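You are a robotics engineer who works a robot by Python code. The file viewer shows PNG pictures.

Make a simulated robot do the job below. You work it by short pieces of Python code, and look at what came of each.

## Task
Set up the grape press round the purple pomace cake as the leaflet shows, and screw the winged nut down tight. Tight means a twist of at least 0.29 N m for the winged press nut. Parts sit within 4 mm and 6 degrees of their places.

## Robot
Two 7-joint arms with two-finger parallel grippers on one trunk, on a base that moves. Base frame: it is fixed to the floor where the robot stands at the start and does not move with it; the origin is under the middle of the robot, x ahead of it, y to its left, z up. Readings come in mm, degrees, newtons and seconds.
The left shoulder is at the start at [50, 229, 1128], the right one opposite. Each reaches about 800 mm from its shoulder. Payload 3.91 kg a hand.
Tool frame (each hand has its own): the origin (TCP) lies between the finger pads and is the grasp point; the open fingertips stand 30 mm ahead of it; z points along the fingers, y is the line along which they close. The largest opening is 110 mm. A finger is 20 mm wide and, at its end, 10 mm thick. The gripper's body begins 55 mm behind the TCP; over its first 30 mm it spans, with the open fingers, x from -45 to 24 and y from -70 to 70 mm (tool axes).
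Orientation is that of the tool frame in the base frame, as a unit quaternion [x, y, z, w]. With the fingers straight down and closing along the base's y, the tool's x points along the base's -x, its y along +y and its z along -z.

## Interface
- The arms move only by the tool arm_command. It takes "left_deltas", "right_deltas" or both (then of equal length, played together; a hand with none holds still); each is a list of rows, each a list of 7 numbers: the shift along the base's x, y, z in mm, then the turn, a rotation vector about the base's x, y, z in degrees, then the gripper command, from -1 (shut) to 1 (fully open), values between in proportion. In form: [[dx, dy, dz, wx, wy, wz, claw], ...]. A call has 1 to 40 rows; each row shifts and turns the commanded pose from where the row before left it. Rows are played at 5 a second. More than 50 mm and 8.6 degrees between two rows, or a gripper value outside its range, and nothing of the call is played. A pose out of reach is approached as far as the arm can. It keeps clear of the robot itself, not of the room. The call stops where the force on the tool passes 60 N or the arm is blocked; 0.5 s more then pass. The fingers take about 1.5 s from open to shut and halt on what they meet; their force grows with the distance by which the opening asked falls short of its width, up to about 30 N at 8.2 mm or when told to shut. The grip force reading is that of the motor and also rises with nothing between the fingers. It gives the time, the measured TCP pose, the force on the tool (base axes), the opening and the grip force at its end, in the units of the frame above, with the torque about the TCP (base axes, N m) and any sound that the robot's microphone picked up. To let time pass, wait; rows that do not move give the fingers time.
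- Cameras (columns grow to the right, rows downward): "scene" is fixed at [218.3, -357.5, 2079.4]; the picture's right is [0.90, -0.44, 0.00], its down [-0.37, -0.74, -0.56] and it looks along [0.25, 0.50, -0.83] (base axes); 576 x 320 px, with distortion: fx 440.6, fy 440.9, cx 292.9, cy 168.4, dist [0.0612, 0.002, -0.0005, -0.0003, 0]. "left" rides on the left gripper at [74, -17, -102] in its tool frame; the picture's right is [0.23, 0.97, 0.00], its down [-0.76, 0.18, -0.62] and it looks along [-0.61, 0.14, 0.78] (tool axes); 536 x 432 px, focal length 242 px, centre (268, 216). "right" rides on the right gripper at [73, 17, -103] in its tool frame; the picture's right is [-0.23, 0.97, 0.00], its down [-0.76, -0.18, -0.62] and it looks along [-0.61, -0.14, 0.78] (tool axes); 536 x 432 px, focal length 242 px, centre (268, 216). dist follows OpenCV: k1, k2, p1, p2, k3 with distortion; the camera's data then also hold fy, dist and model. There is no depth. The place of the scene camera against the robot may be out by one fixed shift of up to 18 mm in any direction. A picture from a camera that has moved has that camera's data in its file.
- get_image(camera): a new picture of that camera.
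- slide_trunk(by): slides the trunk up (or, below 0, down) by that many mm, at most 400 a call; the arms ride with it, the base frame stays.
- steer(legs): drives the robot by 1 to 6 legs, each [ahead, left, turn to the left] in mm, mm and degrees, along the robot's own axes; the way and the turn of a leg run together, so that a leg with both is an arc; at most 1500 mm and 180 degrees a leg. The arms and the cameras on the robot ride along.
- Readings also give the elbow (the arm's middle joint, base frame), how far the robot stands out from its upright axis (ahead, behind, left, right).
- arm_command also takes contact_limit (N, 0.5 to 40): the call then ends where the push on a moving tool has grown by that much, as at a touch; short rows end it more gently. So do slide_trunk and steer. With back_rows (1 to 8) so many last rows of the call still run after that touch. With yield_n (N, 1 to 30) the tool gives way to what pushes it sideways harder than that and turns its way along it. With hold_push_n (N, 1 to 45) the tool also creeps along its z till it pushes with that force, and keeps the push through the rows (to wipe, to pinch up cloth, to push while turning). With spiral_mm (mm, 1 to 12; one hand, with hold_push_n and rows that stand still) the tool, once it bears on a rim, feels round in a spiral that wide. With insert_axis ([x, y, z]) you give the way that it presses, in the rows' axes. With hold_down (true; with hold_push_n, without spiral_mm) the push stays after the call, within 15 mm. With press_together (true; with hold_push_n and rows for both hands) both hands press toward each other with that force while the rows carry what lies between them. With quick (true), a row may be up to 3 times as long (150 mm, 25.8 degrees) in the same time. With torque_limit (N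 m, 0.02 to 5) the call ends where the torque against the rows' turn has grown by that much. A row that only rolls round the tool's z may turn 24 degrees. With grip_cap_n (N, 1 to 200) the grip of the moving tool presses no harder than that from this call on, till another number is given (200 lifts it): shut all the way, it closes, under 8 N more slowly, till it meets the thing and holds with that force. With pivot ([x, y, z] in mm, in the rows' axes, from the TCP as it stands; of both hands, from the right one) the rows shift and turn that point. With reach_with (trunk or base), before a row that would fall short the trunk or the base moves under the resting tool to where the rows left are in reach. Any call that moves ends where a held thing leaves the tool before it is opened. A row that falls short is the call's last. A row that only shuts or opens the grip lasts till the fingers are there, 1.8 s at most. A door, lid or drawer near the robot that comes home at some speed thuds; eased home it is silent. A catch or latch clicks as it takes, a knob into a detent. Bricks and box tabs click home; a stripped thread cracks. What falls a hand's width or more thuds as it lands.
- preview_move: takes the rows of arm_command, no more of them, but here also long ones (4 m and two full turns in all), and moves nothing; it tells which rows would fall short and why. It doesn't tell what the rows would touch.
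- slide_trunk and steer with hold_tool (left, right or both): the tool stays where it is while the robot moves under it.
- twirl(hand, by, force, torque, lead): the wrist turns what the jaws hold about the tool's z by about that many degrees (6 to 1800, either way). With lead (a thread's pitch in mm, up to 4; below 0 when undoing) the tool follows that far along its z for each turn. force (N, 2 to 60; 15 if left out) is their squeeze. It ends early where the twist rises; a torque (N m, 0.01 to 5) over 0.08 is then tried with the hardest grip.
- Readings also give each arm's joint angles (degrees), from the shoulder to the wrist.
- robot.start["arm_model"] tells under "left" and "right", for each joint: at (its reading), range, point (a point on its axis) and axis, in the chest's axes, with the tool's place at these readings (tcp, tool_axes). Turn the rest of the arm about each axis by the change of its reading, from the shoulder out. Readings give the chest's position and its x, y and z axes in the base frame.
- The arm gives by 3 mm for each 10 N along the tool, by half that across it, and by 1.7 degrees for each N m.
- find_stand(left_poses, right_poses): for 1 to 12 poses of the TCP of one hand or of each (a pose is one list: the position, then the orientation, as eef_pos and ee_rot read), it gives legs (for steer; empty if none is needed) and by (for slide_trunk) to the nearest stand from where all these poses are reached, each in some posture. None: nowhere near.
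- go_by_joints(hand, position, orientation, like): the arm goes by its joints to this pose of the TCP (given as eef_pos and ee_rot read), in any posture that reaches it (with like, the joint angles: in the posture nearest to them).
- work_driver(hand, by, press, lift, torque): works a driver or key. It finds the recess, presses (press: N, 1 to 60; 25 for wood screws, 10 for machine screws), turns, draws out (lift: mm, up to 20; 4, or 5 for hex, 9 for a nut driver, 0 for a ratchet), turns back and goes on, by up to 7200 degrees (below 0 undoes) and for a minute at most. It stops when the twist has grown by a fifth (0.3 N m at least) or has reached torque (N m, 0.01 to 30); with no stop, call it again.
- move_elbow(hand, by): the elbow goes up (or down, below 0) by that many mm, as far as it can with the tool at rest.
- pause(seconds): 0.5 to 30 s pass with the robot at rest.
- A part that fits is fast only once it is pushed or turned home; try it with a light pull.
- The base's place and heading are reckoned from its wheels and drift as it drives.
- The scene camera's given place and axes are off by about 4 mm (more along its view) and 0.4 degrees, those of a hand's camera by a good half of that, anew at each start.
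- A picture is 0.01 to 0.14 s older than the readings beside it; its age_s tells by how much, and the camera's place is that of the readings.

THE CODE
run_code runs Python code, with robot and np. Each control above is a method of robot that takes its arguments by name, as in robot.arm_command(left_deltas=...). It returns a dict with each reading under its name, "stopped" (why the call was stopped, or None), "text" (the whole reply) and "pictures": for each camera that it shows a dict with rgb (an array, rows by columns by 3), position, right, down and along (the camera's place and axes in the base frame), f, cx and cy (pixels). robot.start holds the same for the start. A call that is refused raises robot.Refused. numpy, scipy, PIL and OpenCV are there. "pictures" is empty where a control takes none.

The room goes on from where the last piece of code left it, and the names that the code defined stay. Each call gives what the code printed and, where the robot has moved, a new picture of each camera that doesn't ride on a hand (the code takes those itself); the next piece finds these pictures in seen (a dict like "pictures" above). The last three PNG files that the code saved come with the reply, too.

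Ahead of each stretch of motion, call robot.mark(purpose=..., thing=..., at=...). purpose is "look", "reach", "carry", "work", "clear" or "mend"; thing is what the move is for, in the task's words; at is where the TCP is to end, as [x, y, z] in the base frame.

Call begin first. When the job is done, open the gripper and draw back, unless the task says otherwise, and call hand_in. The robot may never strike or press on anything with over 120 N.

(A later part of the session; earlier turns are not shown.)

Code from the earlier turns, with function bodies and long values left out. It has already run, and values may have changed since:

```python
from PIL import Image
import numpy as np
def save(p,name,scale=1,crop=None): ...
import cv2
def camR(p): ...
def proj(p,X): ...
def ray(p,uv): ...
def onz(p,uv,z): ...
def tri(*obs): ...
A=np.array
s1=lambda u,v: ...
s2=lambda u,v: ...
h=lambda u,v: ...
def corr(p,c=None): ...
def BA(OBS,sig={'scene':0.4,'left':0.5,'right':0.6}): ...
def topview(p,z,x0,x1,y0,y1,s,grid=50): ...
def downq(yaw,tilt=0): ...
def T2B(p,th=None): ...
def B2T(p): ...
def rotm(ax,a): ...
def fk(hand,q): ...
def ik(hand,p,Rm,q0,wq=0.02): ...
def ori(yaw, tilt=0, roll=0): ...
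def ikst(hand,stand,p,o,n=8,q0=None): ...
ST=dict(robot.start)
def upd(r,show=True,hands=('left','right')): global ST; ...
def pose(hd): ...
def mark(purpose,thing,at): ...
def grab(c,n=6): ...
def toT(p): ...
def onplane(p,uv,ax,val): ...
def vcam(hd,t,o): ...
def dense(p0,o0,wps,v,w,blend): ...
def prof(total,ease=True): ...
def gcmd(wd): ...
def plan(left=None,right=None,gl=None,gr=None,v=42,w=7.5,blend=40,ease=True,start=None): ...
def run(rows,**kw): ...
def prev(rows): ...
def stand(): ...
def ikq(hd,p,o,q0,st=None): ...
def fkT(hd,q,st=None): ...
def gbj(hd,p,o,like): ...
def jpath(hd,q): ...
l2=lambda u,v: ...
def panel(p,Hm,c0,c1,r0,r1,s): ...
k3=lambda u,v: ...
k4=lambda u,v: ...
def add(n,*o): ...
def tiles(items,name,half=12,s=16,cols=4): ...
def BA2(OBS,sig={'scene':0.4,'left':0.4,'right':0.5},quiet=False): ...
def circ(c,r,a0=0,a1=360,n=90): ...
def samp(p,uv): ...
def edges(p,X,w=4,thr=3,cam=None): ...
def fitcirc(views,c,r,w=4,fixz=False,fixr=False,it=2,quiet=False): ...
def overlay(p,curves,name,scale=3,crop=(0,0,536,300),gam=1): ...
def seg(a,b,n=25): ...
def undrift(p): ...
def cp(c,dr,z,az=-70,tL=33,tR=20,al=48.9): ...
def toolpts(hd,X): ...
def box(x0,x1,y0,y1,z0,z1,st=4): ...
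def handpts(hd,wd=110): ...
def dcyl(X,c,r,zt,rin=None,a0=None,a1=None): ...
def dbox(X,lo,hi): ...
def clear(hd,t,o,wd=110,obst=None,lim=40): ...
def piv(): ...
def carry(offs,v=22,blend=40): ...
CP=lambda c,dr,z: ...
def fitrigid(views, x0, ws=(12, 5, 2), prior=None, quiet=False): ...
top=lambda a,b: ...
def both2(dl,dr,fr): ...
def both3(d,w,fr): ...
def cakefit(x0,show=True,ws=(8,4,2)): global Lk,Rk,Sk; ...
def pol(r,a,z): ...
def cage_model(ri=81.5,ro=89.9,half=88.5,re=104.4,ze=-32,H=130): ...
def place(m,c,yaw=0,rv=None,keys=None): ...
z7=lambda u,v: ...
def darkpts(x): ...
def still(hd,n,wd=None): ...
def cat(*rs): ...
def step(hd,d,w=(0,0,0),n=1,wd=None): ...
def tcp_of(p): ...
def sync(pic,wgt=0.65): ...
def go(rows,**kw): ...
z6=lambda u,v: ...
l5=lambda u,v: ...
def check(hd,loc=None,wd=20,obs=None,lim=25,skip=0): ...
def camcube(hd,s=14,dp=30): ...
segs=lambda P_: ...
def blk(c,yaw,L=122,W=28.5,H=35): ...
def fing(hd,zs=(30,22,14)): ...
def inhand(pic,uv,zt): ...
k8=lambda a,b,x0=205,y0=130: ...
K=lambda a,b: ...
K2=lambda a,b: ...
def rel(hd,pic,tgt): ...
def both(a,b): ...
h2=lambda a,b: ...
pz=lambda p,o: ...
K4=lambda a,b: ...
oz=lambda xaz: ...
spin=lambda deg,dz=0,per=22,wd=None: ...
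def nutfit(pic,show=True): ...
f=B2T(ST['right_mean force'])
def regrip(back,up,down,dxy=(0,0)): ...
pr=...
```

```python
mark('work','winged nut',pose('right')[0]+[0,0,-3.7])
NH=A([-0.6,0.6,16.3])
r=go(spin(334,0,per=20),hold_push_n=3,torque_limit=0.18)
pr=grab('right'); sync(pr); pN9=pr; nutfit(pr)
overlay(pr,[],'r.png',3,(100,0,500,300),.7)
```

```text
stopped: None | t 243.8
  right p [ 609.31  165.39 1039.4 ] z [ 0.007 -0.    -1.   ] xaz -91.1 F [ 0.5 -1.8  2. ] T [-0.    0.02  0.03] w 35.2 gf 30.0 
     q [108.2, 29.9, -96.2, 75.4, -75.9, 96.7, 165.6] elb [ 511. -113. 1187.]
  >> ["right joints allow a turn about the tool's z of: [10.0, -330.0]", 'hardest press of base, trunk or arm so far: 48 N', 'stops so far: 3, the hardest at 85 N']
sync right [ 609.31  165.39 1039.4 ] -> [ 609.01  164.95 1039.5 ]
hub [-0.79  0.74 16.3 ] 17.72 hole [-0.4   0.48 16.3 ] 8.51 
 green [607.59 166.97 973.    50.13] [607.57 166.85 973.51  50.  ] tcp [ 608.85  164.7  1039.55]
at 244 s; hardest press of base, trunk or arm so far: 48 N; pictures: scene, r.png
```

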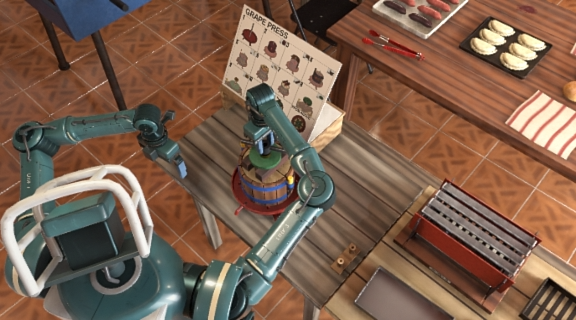

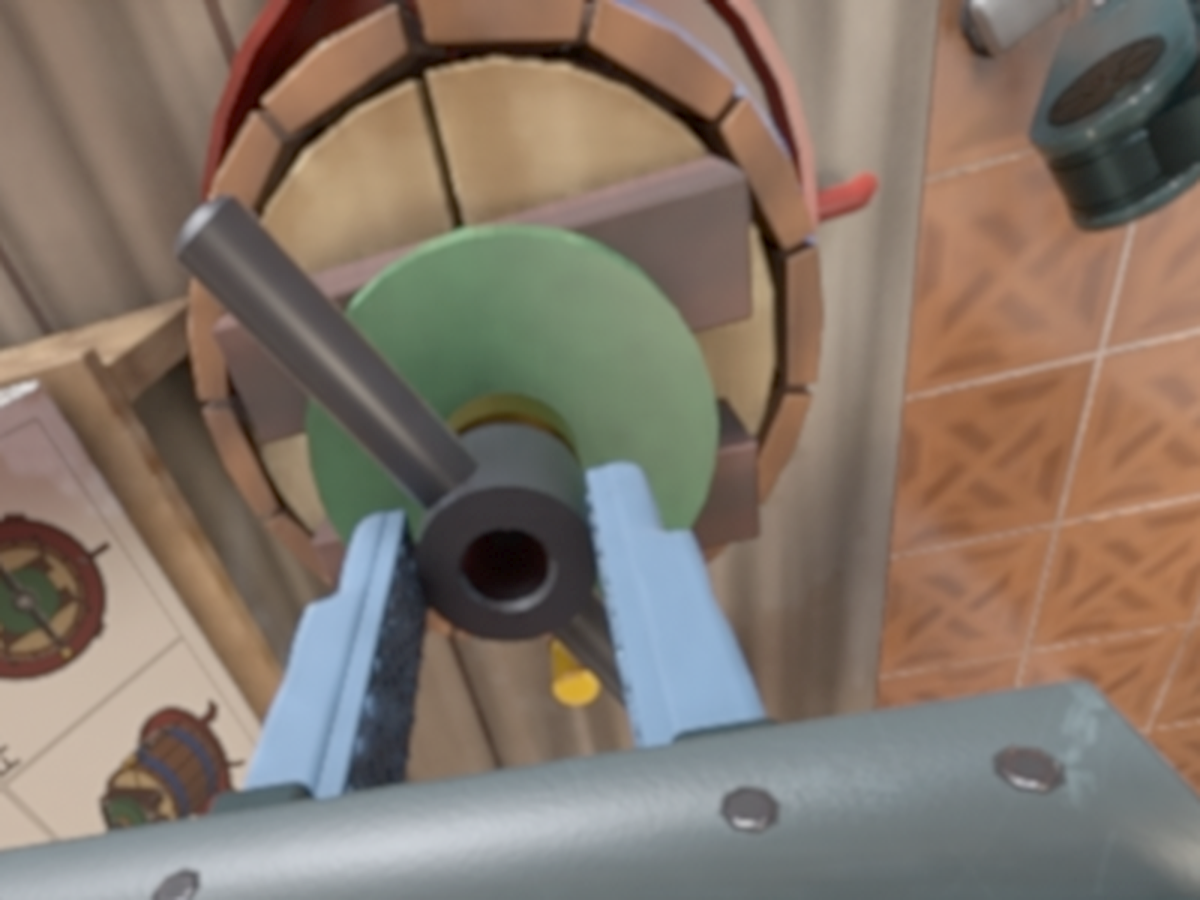

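```python
mark('work','winged nut',pose('right')[0]+[0,0,-2.6])
go(regrip(235,20,19,(-0.2,0)))
pr=grab('right'); sync(pr); pN10=pr; nutfit(pr)
r=go(spin(235,0,per=20),hold_push_n=3,torque_limit=0.18)
pr=grab('right'); sync(pr); pN11=pr; nutfit(pr)
overlay(pr,[],'r.png',3,(100,0,500,300),.7)
```

```text
stopped: None | t 248.2
  right p [ 608.99  167.56 1038.4 ] z [-0.004 -0.003 -1.   ] xaz 143.9 F [ 2.1  3.5 -0.7] T [-0.05  0.02  0.06] w 35.4 gf 30.3 
     q [100.6, 29.7, -83.8, 74.9, -83.8, 103.5, -68.4] elb [ 512. -108. 1158.]
  >> ["right joints allow a turn about the tool's z of: [240.0, -100.0]", 'hardest press of base, trunk or arm so far: 48 N', 'stops so far: 3, the hardest at 85 N']
sync right [ 608.99  167.56 1038.4 ] -> [ 607.81  166.89 1038.61]
hub [ 0.24  0.15 16.3 ] 18.4 hole [-0.18  0.46 16.3 ] 8.16 
 green [607.33 166.86 973.    50.27] [607.09 167.15 973.88  50.  ] tcp [ 607.18  166.53 1038.72]
stopped: None | t 251.1
  right p [ 608.83  166.34 1035.8 ] z [ 0.003 -0.001 -1.   ] xaz -91.3 F [2.6 2.6 3.1] T [-0.03  0.06  0.05] w 35.4 gf 29.8 
     q [103.8, 30.1, -89.5, 75.5, -80.4, 100.0, 166.5] elb [ 516. -115. 1168.]
  >> ["right joints allow a turn about the tool's z of: [0.0, -330.0]", 'hardest press of base, trunk or arm so far: 48 N', 'stops so far: 3, the hardest at 85 N']
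sync right [ 608.83  166.34 1035.8 ] -> [ 609.29  165.39 1035.7 ]
hub [-0.29  0.51 16.3 ] 17.97 hole [ 0.09  0.41 16.3 ] 8.58 
 green [608.2  165.85 973.    49.96] [608.22 165.9  972.89  50.  ] tcp [ 609.54  164.87 1035.65]
at 251 s; hardest press of base, trunk or arm so far: 48 N; pictures: scene, r.png
```

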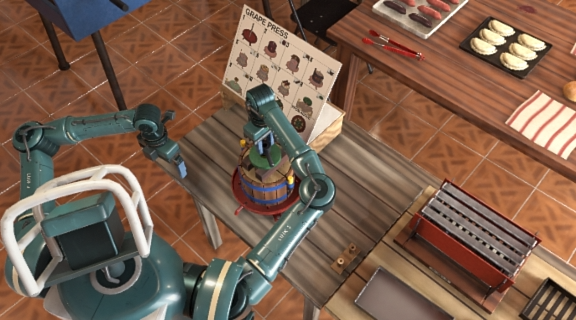

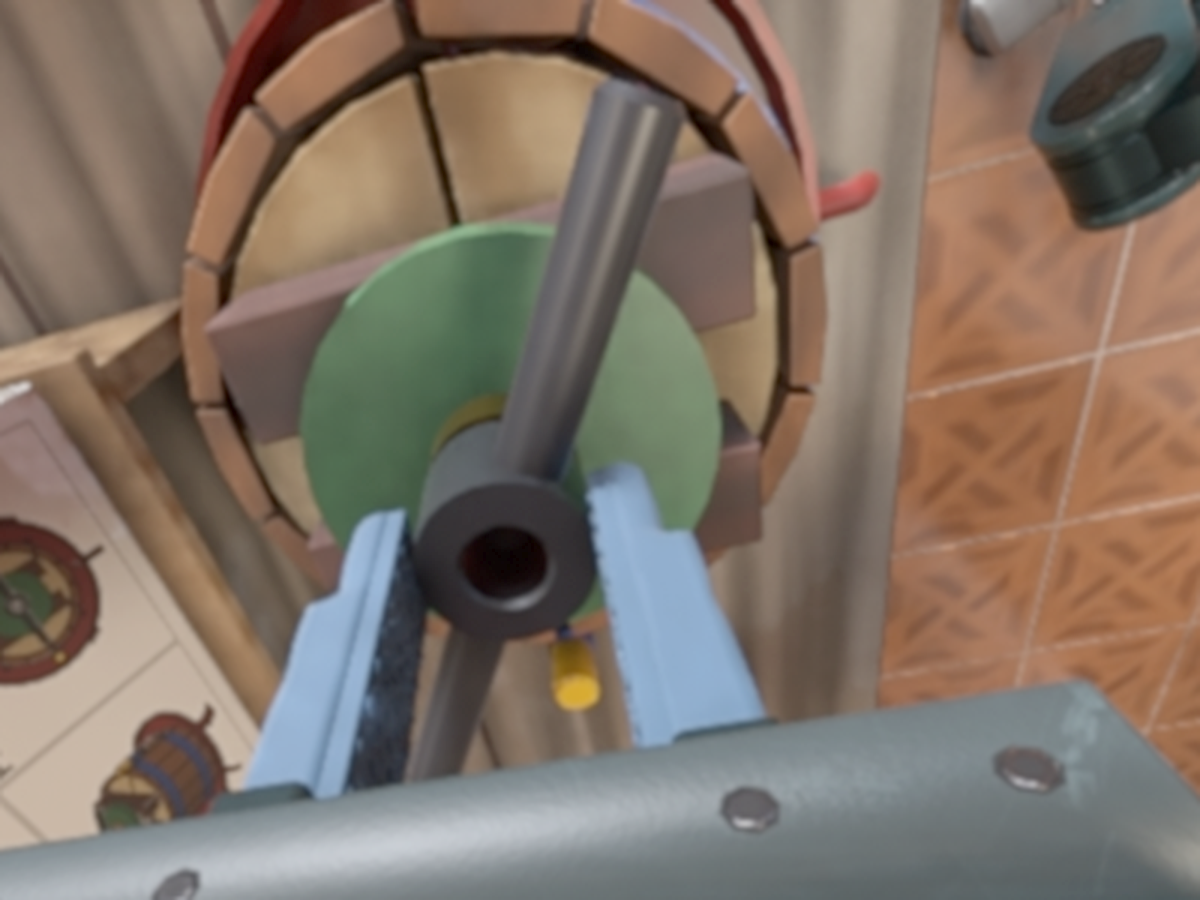

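```python
mark('work','winged nut',pose('right')[0]+[0,0,-3.7])
go(regrip(333,20,19,(0.3,0.3)))
pr=grab('right'); sync(pr); pN12=pr; nutfit(pr)
r=go(cat(spin(240,0,per=20),spin(92,0,per=11.6)),hold_push_n=3,torque_limit=0.16)
pr=grab('right'); sync(pr); pN13=pr; nutfit(pr)
overlay(pr,[],'r.png',3,(100,0,500,300),.7)
```

```text
stopped: None | t 256.4
  right p [ 608.59  166.   1035.4 ] z [ 0.  0. -1.] xaz -118.0 F [-1.5 -0.3 -0.3] T [-0.    0.05  0.02] w 35.4 gf 29.9 
     q [99.8, 29.9, -83.1, 75.4, -84.7, 103.5, -166.4] elb [ 516. -109. 1153.]
  >> ["right joints allow a turn about the tool's z of: [340.0, 0.0]", 'hardest press of base, trunk or arm so far: 48 N', 'stops so far: 3, the hardest at 85 N']
sync right [ 608.59  166.   1035.4 ] -> [ 608.96  165.18 1034.96]
hub [-0.73  0.47 16.3 ] 18.1 hole [-0.23  0.58 16.3 ] 8.13 
 green [607.99 165.89 973.    49.94] [608.05 165.96 972.81  50.  ] tcp [ 609.16  164.74 1034.73]
stopped: None | t 260.9
  right p [ 609.22  165.43 1031.8 ] z [ 0.002 -0.003 -1.   ] xaz -90.3 F [1.2 0.1 2.7] T [-0.01 -0.01  0.03] w 35.4 gf 30.0 
     q [103.7, 30.1, -90.2, 75.5, -80.3, 99.6, 165.6] elb [ 514. -115. 1170.]
  >> ["right joints allow a turn about the tool's z of: [10.0, -330.0]", 'hardest press of base, trunk or arm so far: 48 N', 'stops so far: 3, the hardest at 85 N']
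sync right [ 609.22  165.43 1031.8 ] -> [ 609.34  164.9  1031.76]
hub [-0.95  0.56 16.3 ] 17.93 hole [-0.58  0.21 16.3 ] 8.73 
 green [607.94 165.86 973.    50.01] [607.94 165.85 973.03  50.  ] tcp [ 609.41  164.61 1031.73]
at 261 s; hardest press of base, trunk or arm so far: 48 N; pictures: scene, r.png
```

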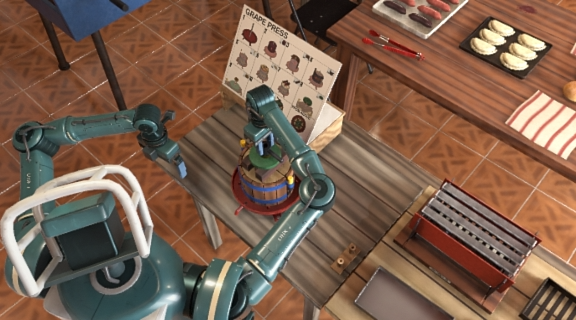

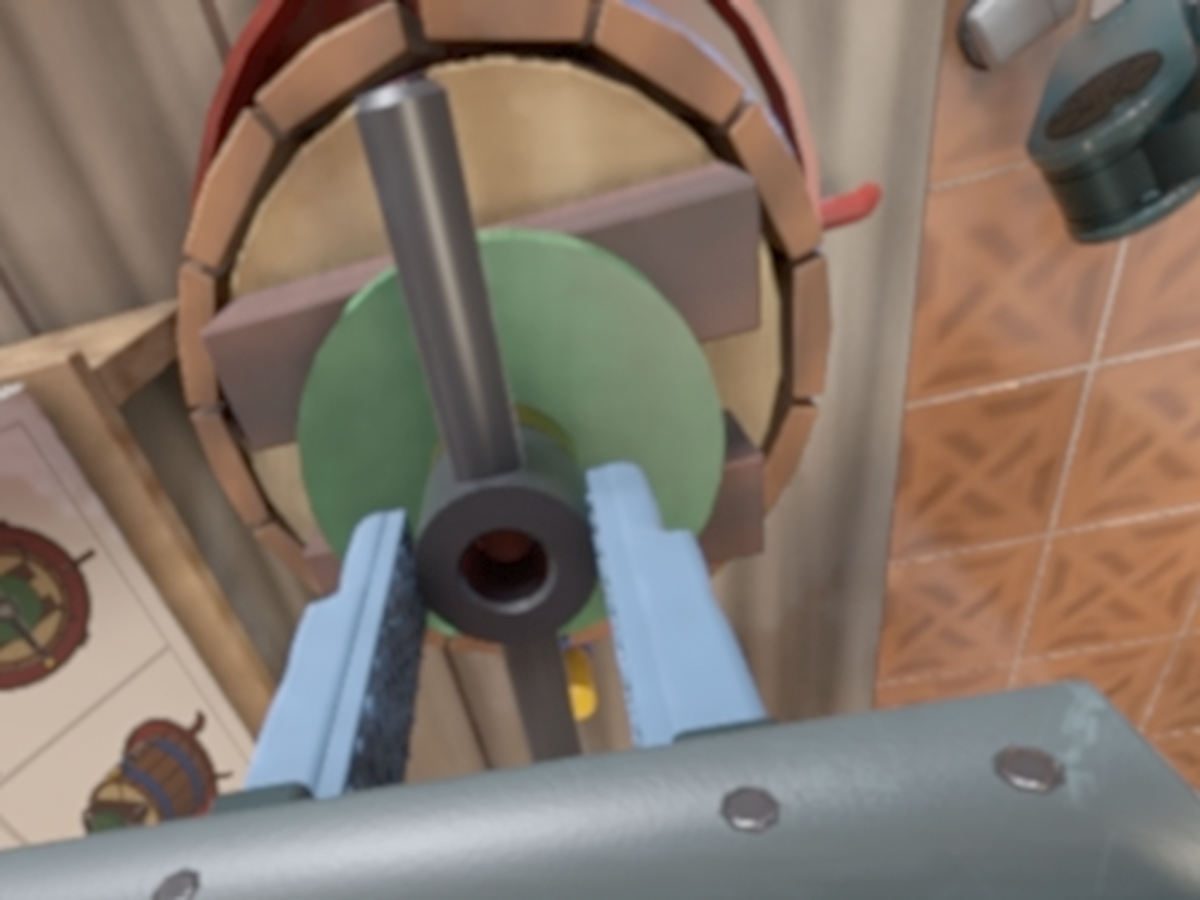

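```python
mark('work','winged nut',pose('right')[0]+[0,0,-2])
go(regrip(333,20,20,(0,0)))
pr=grab('right'); sync(pr); pN14=pr; nutfit(pr)
r=go(spin(300,0,per=7.5),hold_push_n=3,torque_limit=0.15)
pr=grab('right'); sync(pr); pN15=pr; nutfit(pr)
overlay(pr,[],'r.png',3,(100,0,500,300),.7)
```

```text
stopped: None | t 266.2
  right p [ 608.88  167.29 1029.7 ] z [ 0.003 -0.001 -1.   ] xaz -116.9 F [-1.9  0.9  0.2] T [0.   0.03 0.04] w 35.4 gf 29.9 
     q [100.3, 30.2, -84.7, 75.8, -84.0, 102.2, -167.4] elb [ 520. -111. 1154.]
  >> ["right joints allow a turn about the tool's z of: [340.0, 0.0]", 'hardest press of base, trunk or arm so far: 48 N', 'stops so far: 3, the hardest at 85 N']
sync right [ 608.88  167.29 1029.7 ] -> [ 608.79  166.64 1029.92]
hub [-1.42  0.36 16.3 ] 18.28 hole [-0.55  0.25 16.3 ] 8.14 
 green [607.44 167.23 973.    49.92] [607.49 167.3  972.76  50.  ] tcp [ 608.74  166.29 1030.03]
stopped: stopped in row 33 (right hand): the torque grew by the amount asked; the commanded pose is now the measured one | t 273.2
  right p [ 609.99  167.38 1028.5 ] z [ 0.006  0.004 -1.   ] xaz 12.9 F [ 1.4  1.5 -0.1] T [-0.    0.02 -0.24] w 35.3 gf 30.2 
     q [102.7, 30.4, -89.1, 76.0, -81.3, 99.4, 62.4] elb [ 513. -116. 1164.]
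  >> ["right joints allow a turn about the tool's z of: [110.0, -230.0]", 'hardest press of base, trunk or arm so far: 48 N', 'stops so far: 3, the hardest at 85 N', 'stopped in row 33 (right hand): the torque grew by the amount asked; the commanded pose is now the measured one']
sync right [ 609.99  167.38 1028.5 ] -> [ 610.55  166.37 1027.66]
hub [-1.72  0.09 16.3 ] 18.23 hole [-1.96  0.46 16.29] 9.38 
 green [609.7  165.52 973.    49.68] [609.52 165.49 972.01  50.  ] tcp [ 610.85  165.82 1027.21]
at 273 s; hardest press of base, trunk or arm so far: 48 N; pictures: scene, r.png
```

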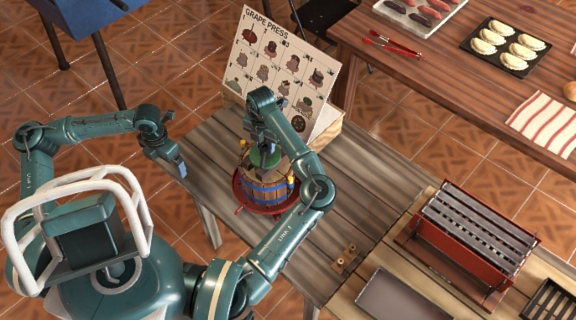

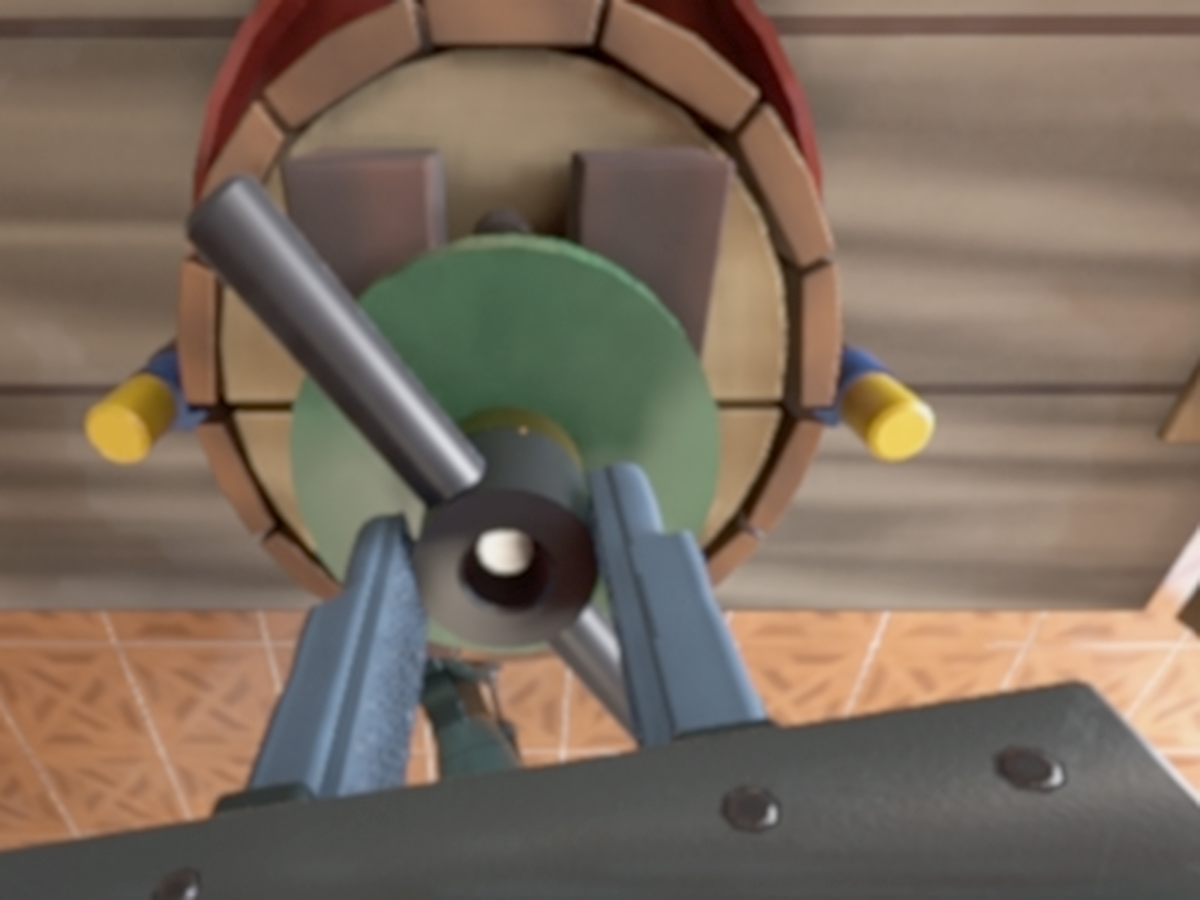

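```python
def tq(n=8):
    v=[]
    for _ in range(n):
        r=robot.get_image(camera='scene')
        if 'right_wrist_torque' in r: v.append(r['right_wrist_torque'][2])
    return v
print(tq())
mark('work','winged nut',pose('right')[0])
go(cat(spin(1.0),still('right',1))); print(tq())
```

```text
[]
stopped: None | t 273.6
  right p [ 609.99  167.38 1028.5 ] z [ 0.006  0.004 -1.   ] xaz 12.9 F [-0.6  1.   0.9] T [ 0.06 -0.06  0.23] w 35.3 gf 29.9 
     q [102.6, 30.4, -89.1, 76.0, -81.4, 99.4, 62.4] elb [ 514. -112. 1165.]
  >> ["right joints allow a turn about the tool's z of: [110.0, -230.0]", 'hardest press of base, trunk or arm so far: 48 N', 'stops so far: 3, the hardest at 85 N']
[]
at 274 s; hardest press of base, trunk or arm so far: 48 N; pictures: scene
```

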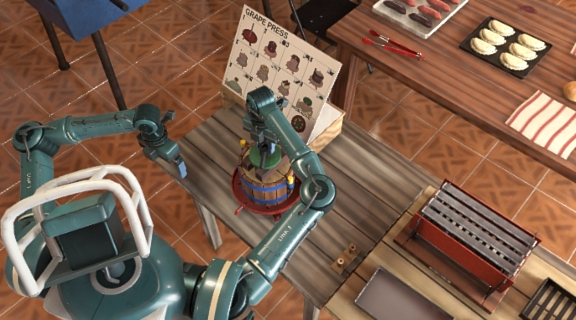

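```python
go(cat(spin(0.6),still('right',1)))
```

```text
stopped: None | t 274.1
  right p [ 609.99  167.38 1028.5 ] z [ 0.004  0.004 -1.   ] xaz 12.6 F [0.6 0.3 0.5] T [0.01 0.04 0.44] w 35.3 gf 30.3 
     q [102.6, 30.4, -89.1, 76.0, -81.4, 99.4, 62.8] elb [ 514. -112. 1165.]
  >> ["right joints allow a turn about the tool's z of: [110.0, -230.0]", 'hardest press of base, trunk or arm so far: 48 N', 'stops so far: 3, the hardest at 85 N']
at 274 s; hardest press of base, trunk or arm so far: 48 N; pictures: scene
```

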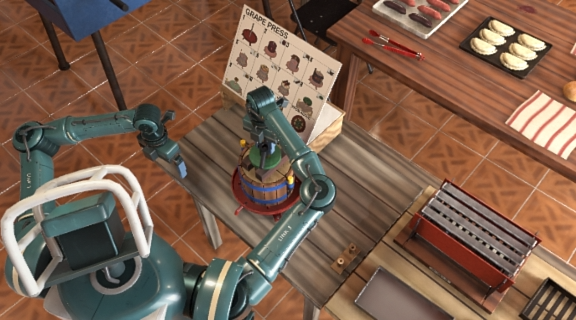

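```python
for _ in range(3):
    r=robot.pause(seconds=0.6); upd(r,show=False); print(r['right_wrist_torque'],r['right_joint angles'][6],[l for l in r['text'].split('\n') if 'sound' in l or 'heard' in l])
```

```text
[0.03, -0.04, 0.36] 62.9 []
[-0.03, 0.02, 0.32] 63.0 []
[0.04, 0.01, 0.29] 63.1 []
at 276 s; hardest press of base, trunk or arm so far: 48 N; pictures: scene
```

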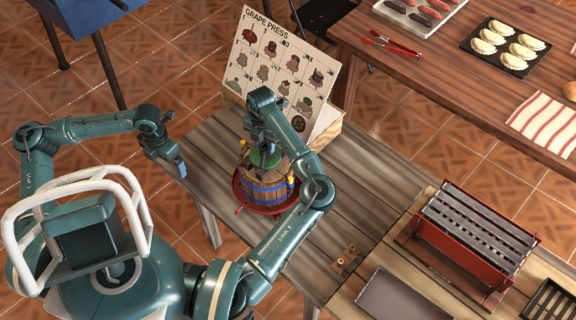

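```python
pr=grab('right',10); pN16=pr
def shift(a,b,box_):
    x0,y0,x1,y1=box_; f=lambda p:cv2.GaussianBlur(p['rgb'].astype(np.float32).mean(2),(0,0),0.8)
    Wm=np.array([[1,0,x0],[0,1,y0]],np.float32)
    c,Wm=cv2.findTransformECC(f(a)[y0:y1,x0:x1].copy(),f(b),Wm,cv2.MOTION_TRANSLATION,(3,100,1e-6),None,1)
    return (Wm[:,2]-[x0,y0]).round(2),round(c,3)
def cmp(a,b):
    print('wing end',shift(a,b,(168,62,186,82)),'pinL',shift(a,b,(122,118,165,160)),'pinR',shift(a,b,(375,118,418,160)),'finger',shift(a,b,(300,160,330,200)))
cmp(pN15,pN16)
im=np.hstack([A(Image.fromarray(p['rgb']).crop((150,45,230,125)).resize((560,560),Image.LANCZOS)) for p in(pN15,pN16)]); Image.fromarray(im).save('c.png')
```

```text
wing end (array([ 0.01, -0.04]), 1.0) pinL (array([0.21, 1.33]), 0.988) pinR (array([ 0.44, -1.48]), 0.997) finger (array([-0.04,  0.27]), 0.999)
at 276 s; hardest press of base, trunk or arm so far: 48 N; pictures: c.png
```

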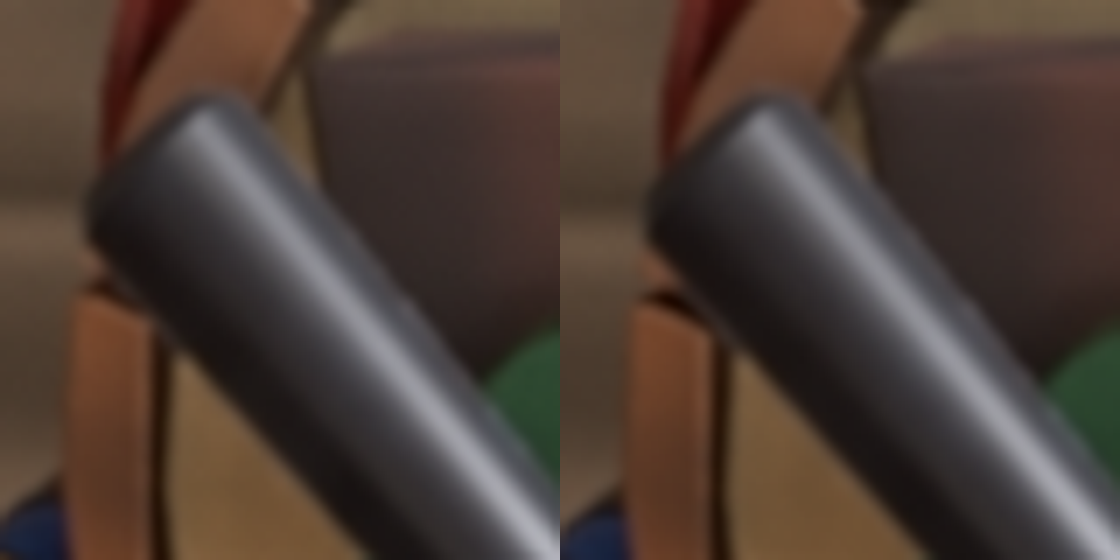

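```python
for _ in range(4):
    r=robot.pause(seconds=1.0); upd(r,show=False); print(r['right_wrist_torque'],r['right_joint angles'][6])
pr=grab('right',10); pN17=pr; cmp(pN16,pN17)
```

```text
[0.01, -0.02, 0.24] 63.2
[0.03, -0.01, 0.17] 63.2
[-0.03, 0.0, 0.18] 63.2
[-0.02, -0.02, 0.15] 63.3
wing end (array([-0.03, -0.01]), 1.0) pinL (array([0.16, 0.37]), 0.992) pinR (array([ 0.07, -0.42]), 0.998) finger (array([0.04, 0.03]), 1.0)
at 280 s; hardest press of base, trunk or arm so far: 48 N; pictures: scene
```

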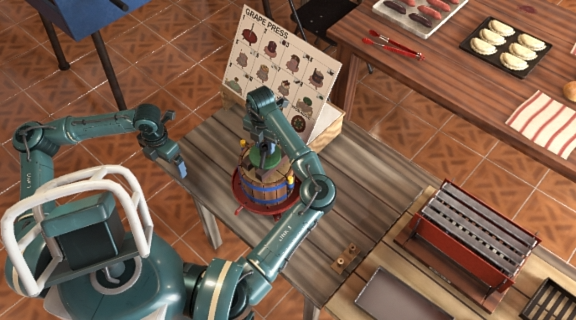

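```python
r=go(cat(spin(1.3),still('right',1)))
pr=grab('right',6); pN18=pr; cmp(pN17,pN18)
```

```text
stopped: None | t 280.4
  right p [ 609.99  167.38 1028.5 ] z [ 0.006  0.003 -1.   ] xaz 11.5 F [-0.2  0.4 -0.1] T [-0.04 -0.    0.43] w 35.3 gf 29.7 
     q [102.7, 30.4, -89.2, 76.0, -81.4, 99.3, 63.9] elb [ 516. -112. 1163.]
  >> ["right joints allow a turn about the tool's z of: [110.0, -230.0]", 'hardest press of base, trunk or arm so far: 48 N', 'stops so far: 3, the hardest at 85 N']
wing end (array([-0.25,  0.11]), 0.999) pinL (array([0.36, 1.44]), 0.994) pinR (array([ 0.49, -1.35]), 0.996) finger (array([0.05, 0.17]), 0.999)
at 280 s; hardest press of base, trunk or arm so far: 48 N; pictures: scene
```

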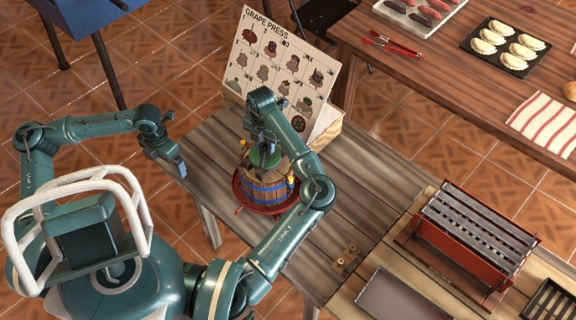

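```python
q=corr(pr); nutfit(pr)
c=fitcirc([(pr,12-115,12-50),(pr,12+50,12+115)],[609.6,165.5,972.5],50,3,fixz=True)
overlay(pr,[circ(c[:3],50)]+[blk([c[0],c[1]+s*30,958.5],0,126,30,.5) for s in(1,-1)]+[circ([c[0],c[1]+s*104.2,945],7.5) for s in(1,-1)]+[seg([c[0],c[1]-79,924],[c[0],c[1]+79,924],60),circ([c[0],c[1],924],79)],'r.png',4,(110,0,430,240),.8)
```

```text
hub [-1.61  0.09 16.29] 18.26 hole [-2.13  0.48 16.29] 9.5 
 green [607.93 166.38 973.    49.99] [607.93 166.38 972.97  50.  ] tcp [ 609.55  166.74 1028.2 ]
circle [607.82 166.38 972.5   50.13] n 26 med 0.19
at 280 s; hardest press of base, trunk or arm so far: 48 N; pictures: r.png
```

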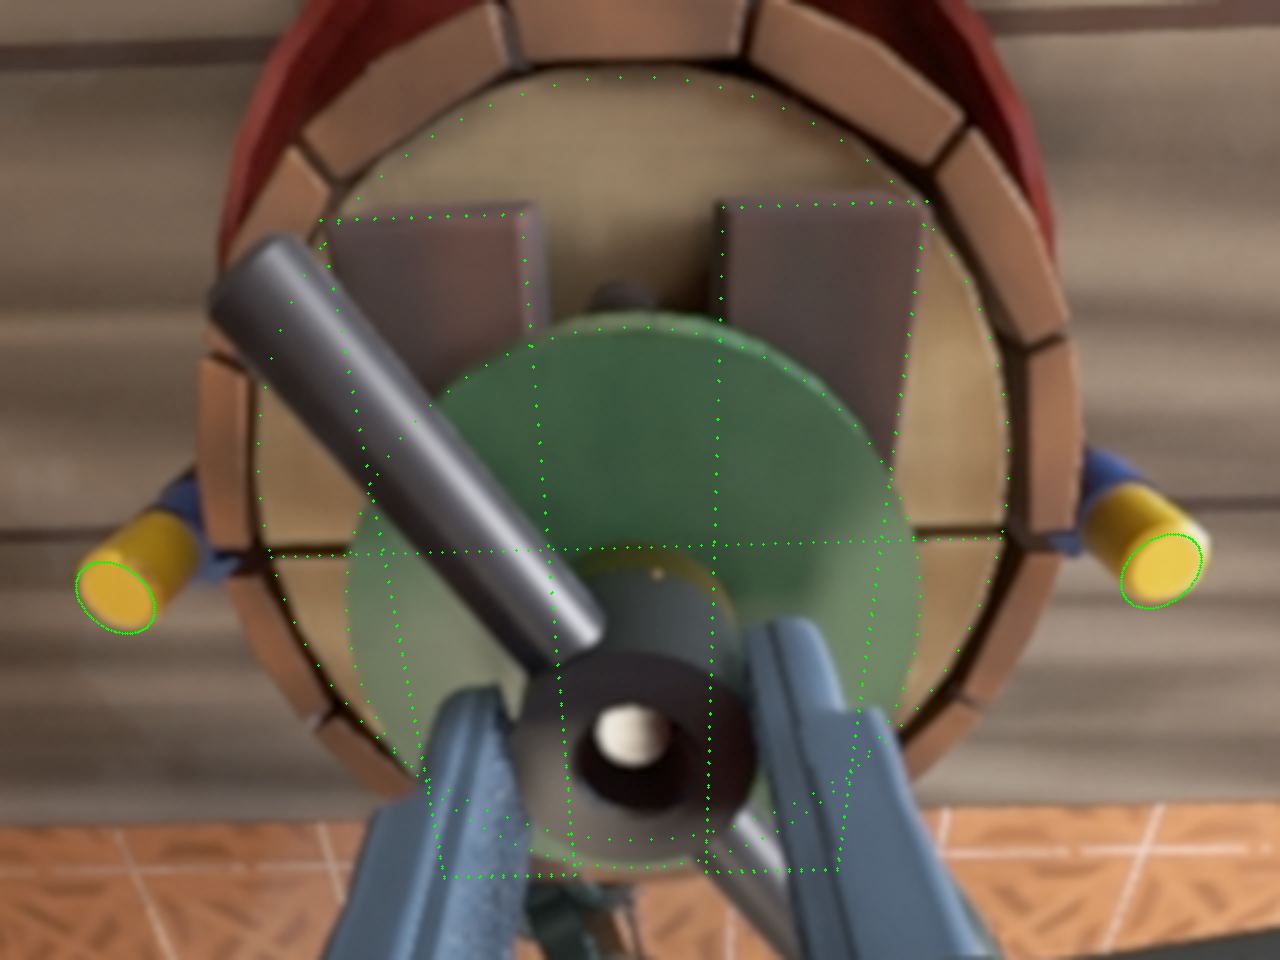

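```python
p0,o0=pose('right'); mark('clear','winged nut',p0+[0,0,36])
go(cat(still('right',1,54),plan(right=[(p0+[0,0,36],o0)],v=18,gr=60)))
pr=grab('right'); pN19=pr
def wingaz(pic,uv): X=onz(corr(pic),uv,1003); c=fitcirc([(pic,-103,-38),(pic,75,127)],[608.5,166,972.5],50,4,fixz=True,quiet=True); return np.degrees(np.arctan2(X[1]-c[1],X[0]-c[0])),c
a,c=wingaz(pN18,(110+250/4,277/4)); print(a,c)
c2=fitcirc([(pr,-103,-38),(pr,75,127)],c[:3],50,4,fixz=True)
d=A([np.cos(np.radians(a)),np.sin(np.radians(a)),0]); cc=A([c2[0],c2[1],1003])
overlay(pr,[seg(cc-74*d,cc+74*d,40),circ([c2[0],c2[1],1013],18)],'r.png',4,(110,0,430,240),.8)
```

```text
stopped: None | t 282.3
  right p [ 609.81  167.46 1064.2 ] z [ 0.007  0.005 -1.   ] xaz 10.5 F [ 0.   0.3 -0.3] T [-0.   -0.01  0.01] w 60.5 gf 0.1 
     q [105.8, 28.8, -87.8, 72.9, -79.7, 103.1, 63.9] elb [ 511. -108. 1180.]
  >> ["right joints allow a turn about the tool's z of: [110.0, -230.0]", 'hardest press of base, trunk or arm so far: 48 N', 'stops so far: 3, the hardest at 85 N']
34.56277620597108 [608.04 166.48 972.5   50.2 ]
circle [609.46 166.46 972.5   49.88] n 23 med 0.25
at 282 s; hardest press of base, trunk or arm so far: 48 N; pictures: scene, r.png
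```

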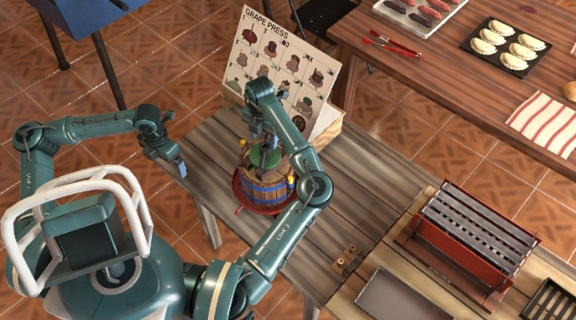

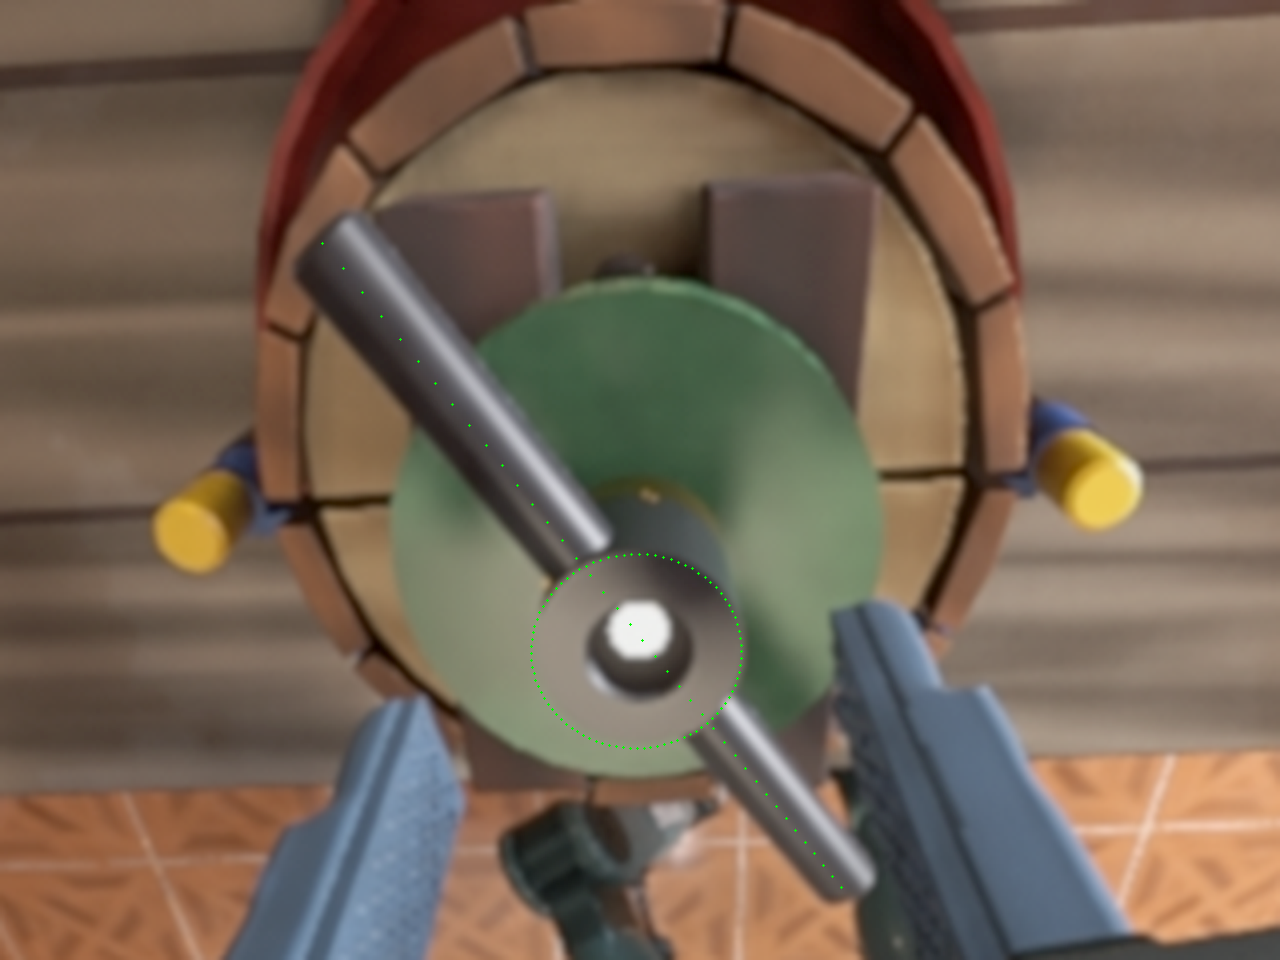

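```python
p0,o0=pose('right'); mark('clear','winged nut',[490,-10,1060])
go(plan(right=[([490,-10,1060],o0)],v=36,gr=90))
ps=grab('scene',10); save(ps,'s.png',6,(190,100,350,230))
```

```text
stopped: None | t 284.4
  right p [ 488.74  -10.56 1059.5 ] z [ 0.009  0.005 -1.   ] xaz 10.5 F [0.6 0.5 0.7] T [-0.   -0.01 -0.03] w 90.6 gf 0.1 
     q [110.1, 65.6, -82.8, 121.9, -69.2, 106.6, 78.3] elb [ 465. -299. 1155.]
  >> ["right joints allow a turn about the tool's z of: [90.0, -250.0]", 'hardest press of base, trunk or arm so far: 48 N', 'stops so far: 3, the hardest at 85 N']
at 284 s; hardest press of base, trunk or arm so far: 48 N; pictures: scene, s.png
```

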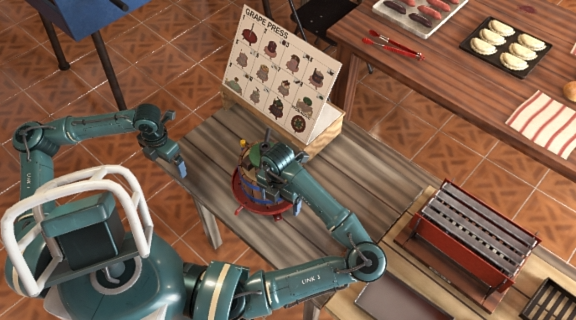

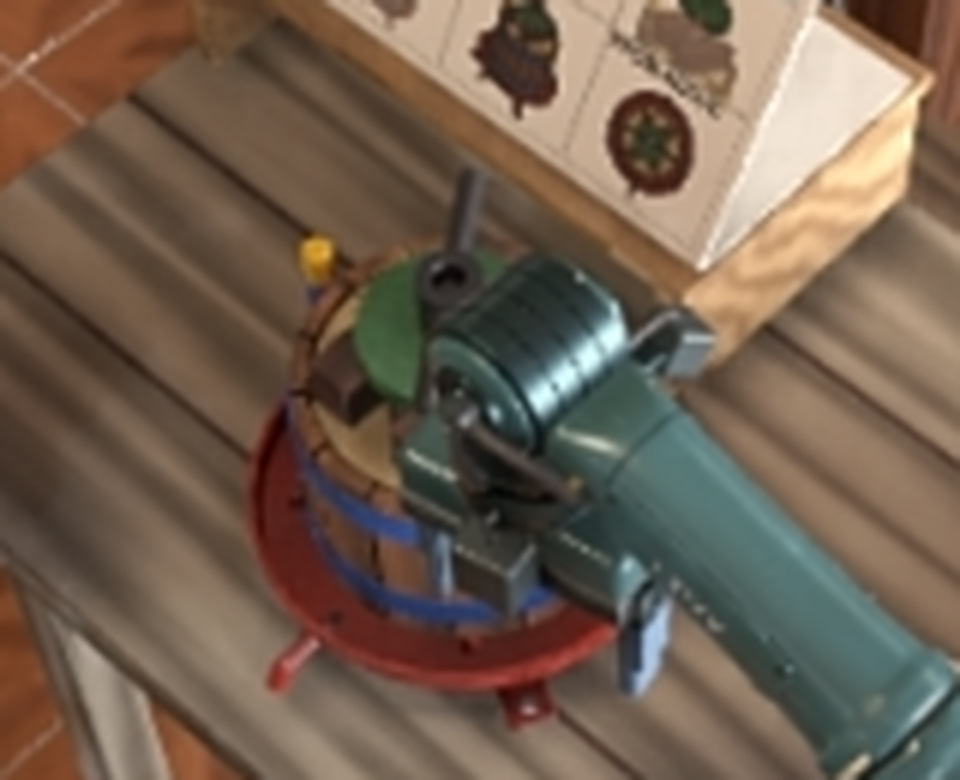

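Request:
hand_in()

```text
Handed in.
```

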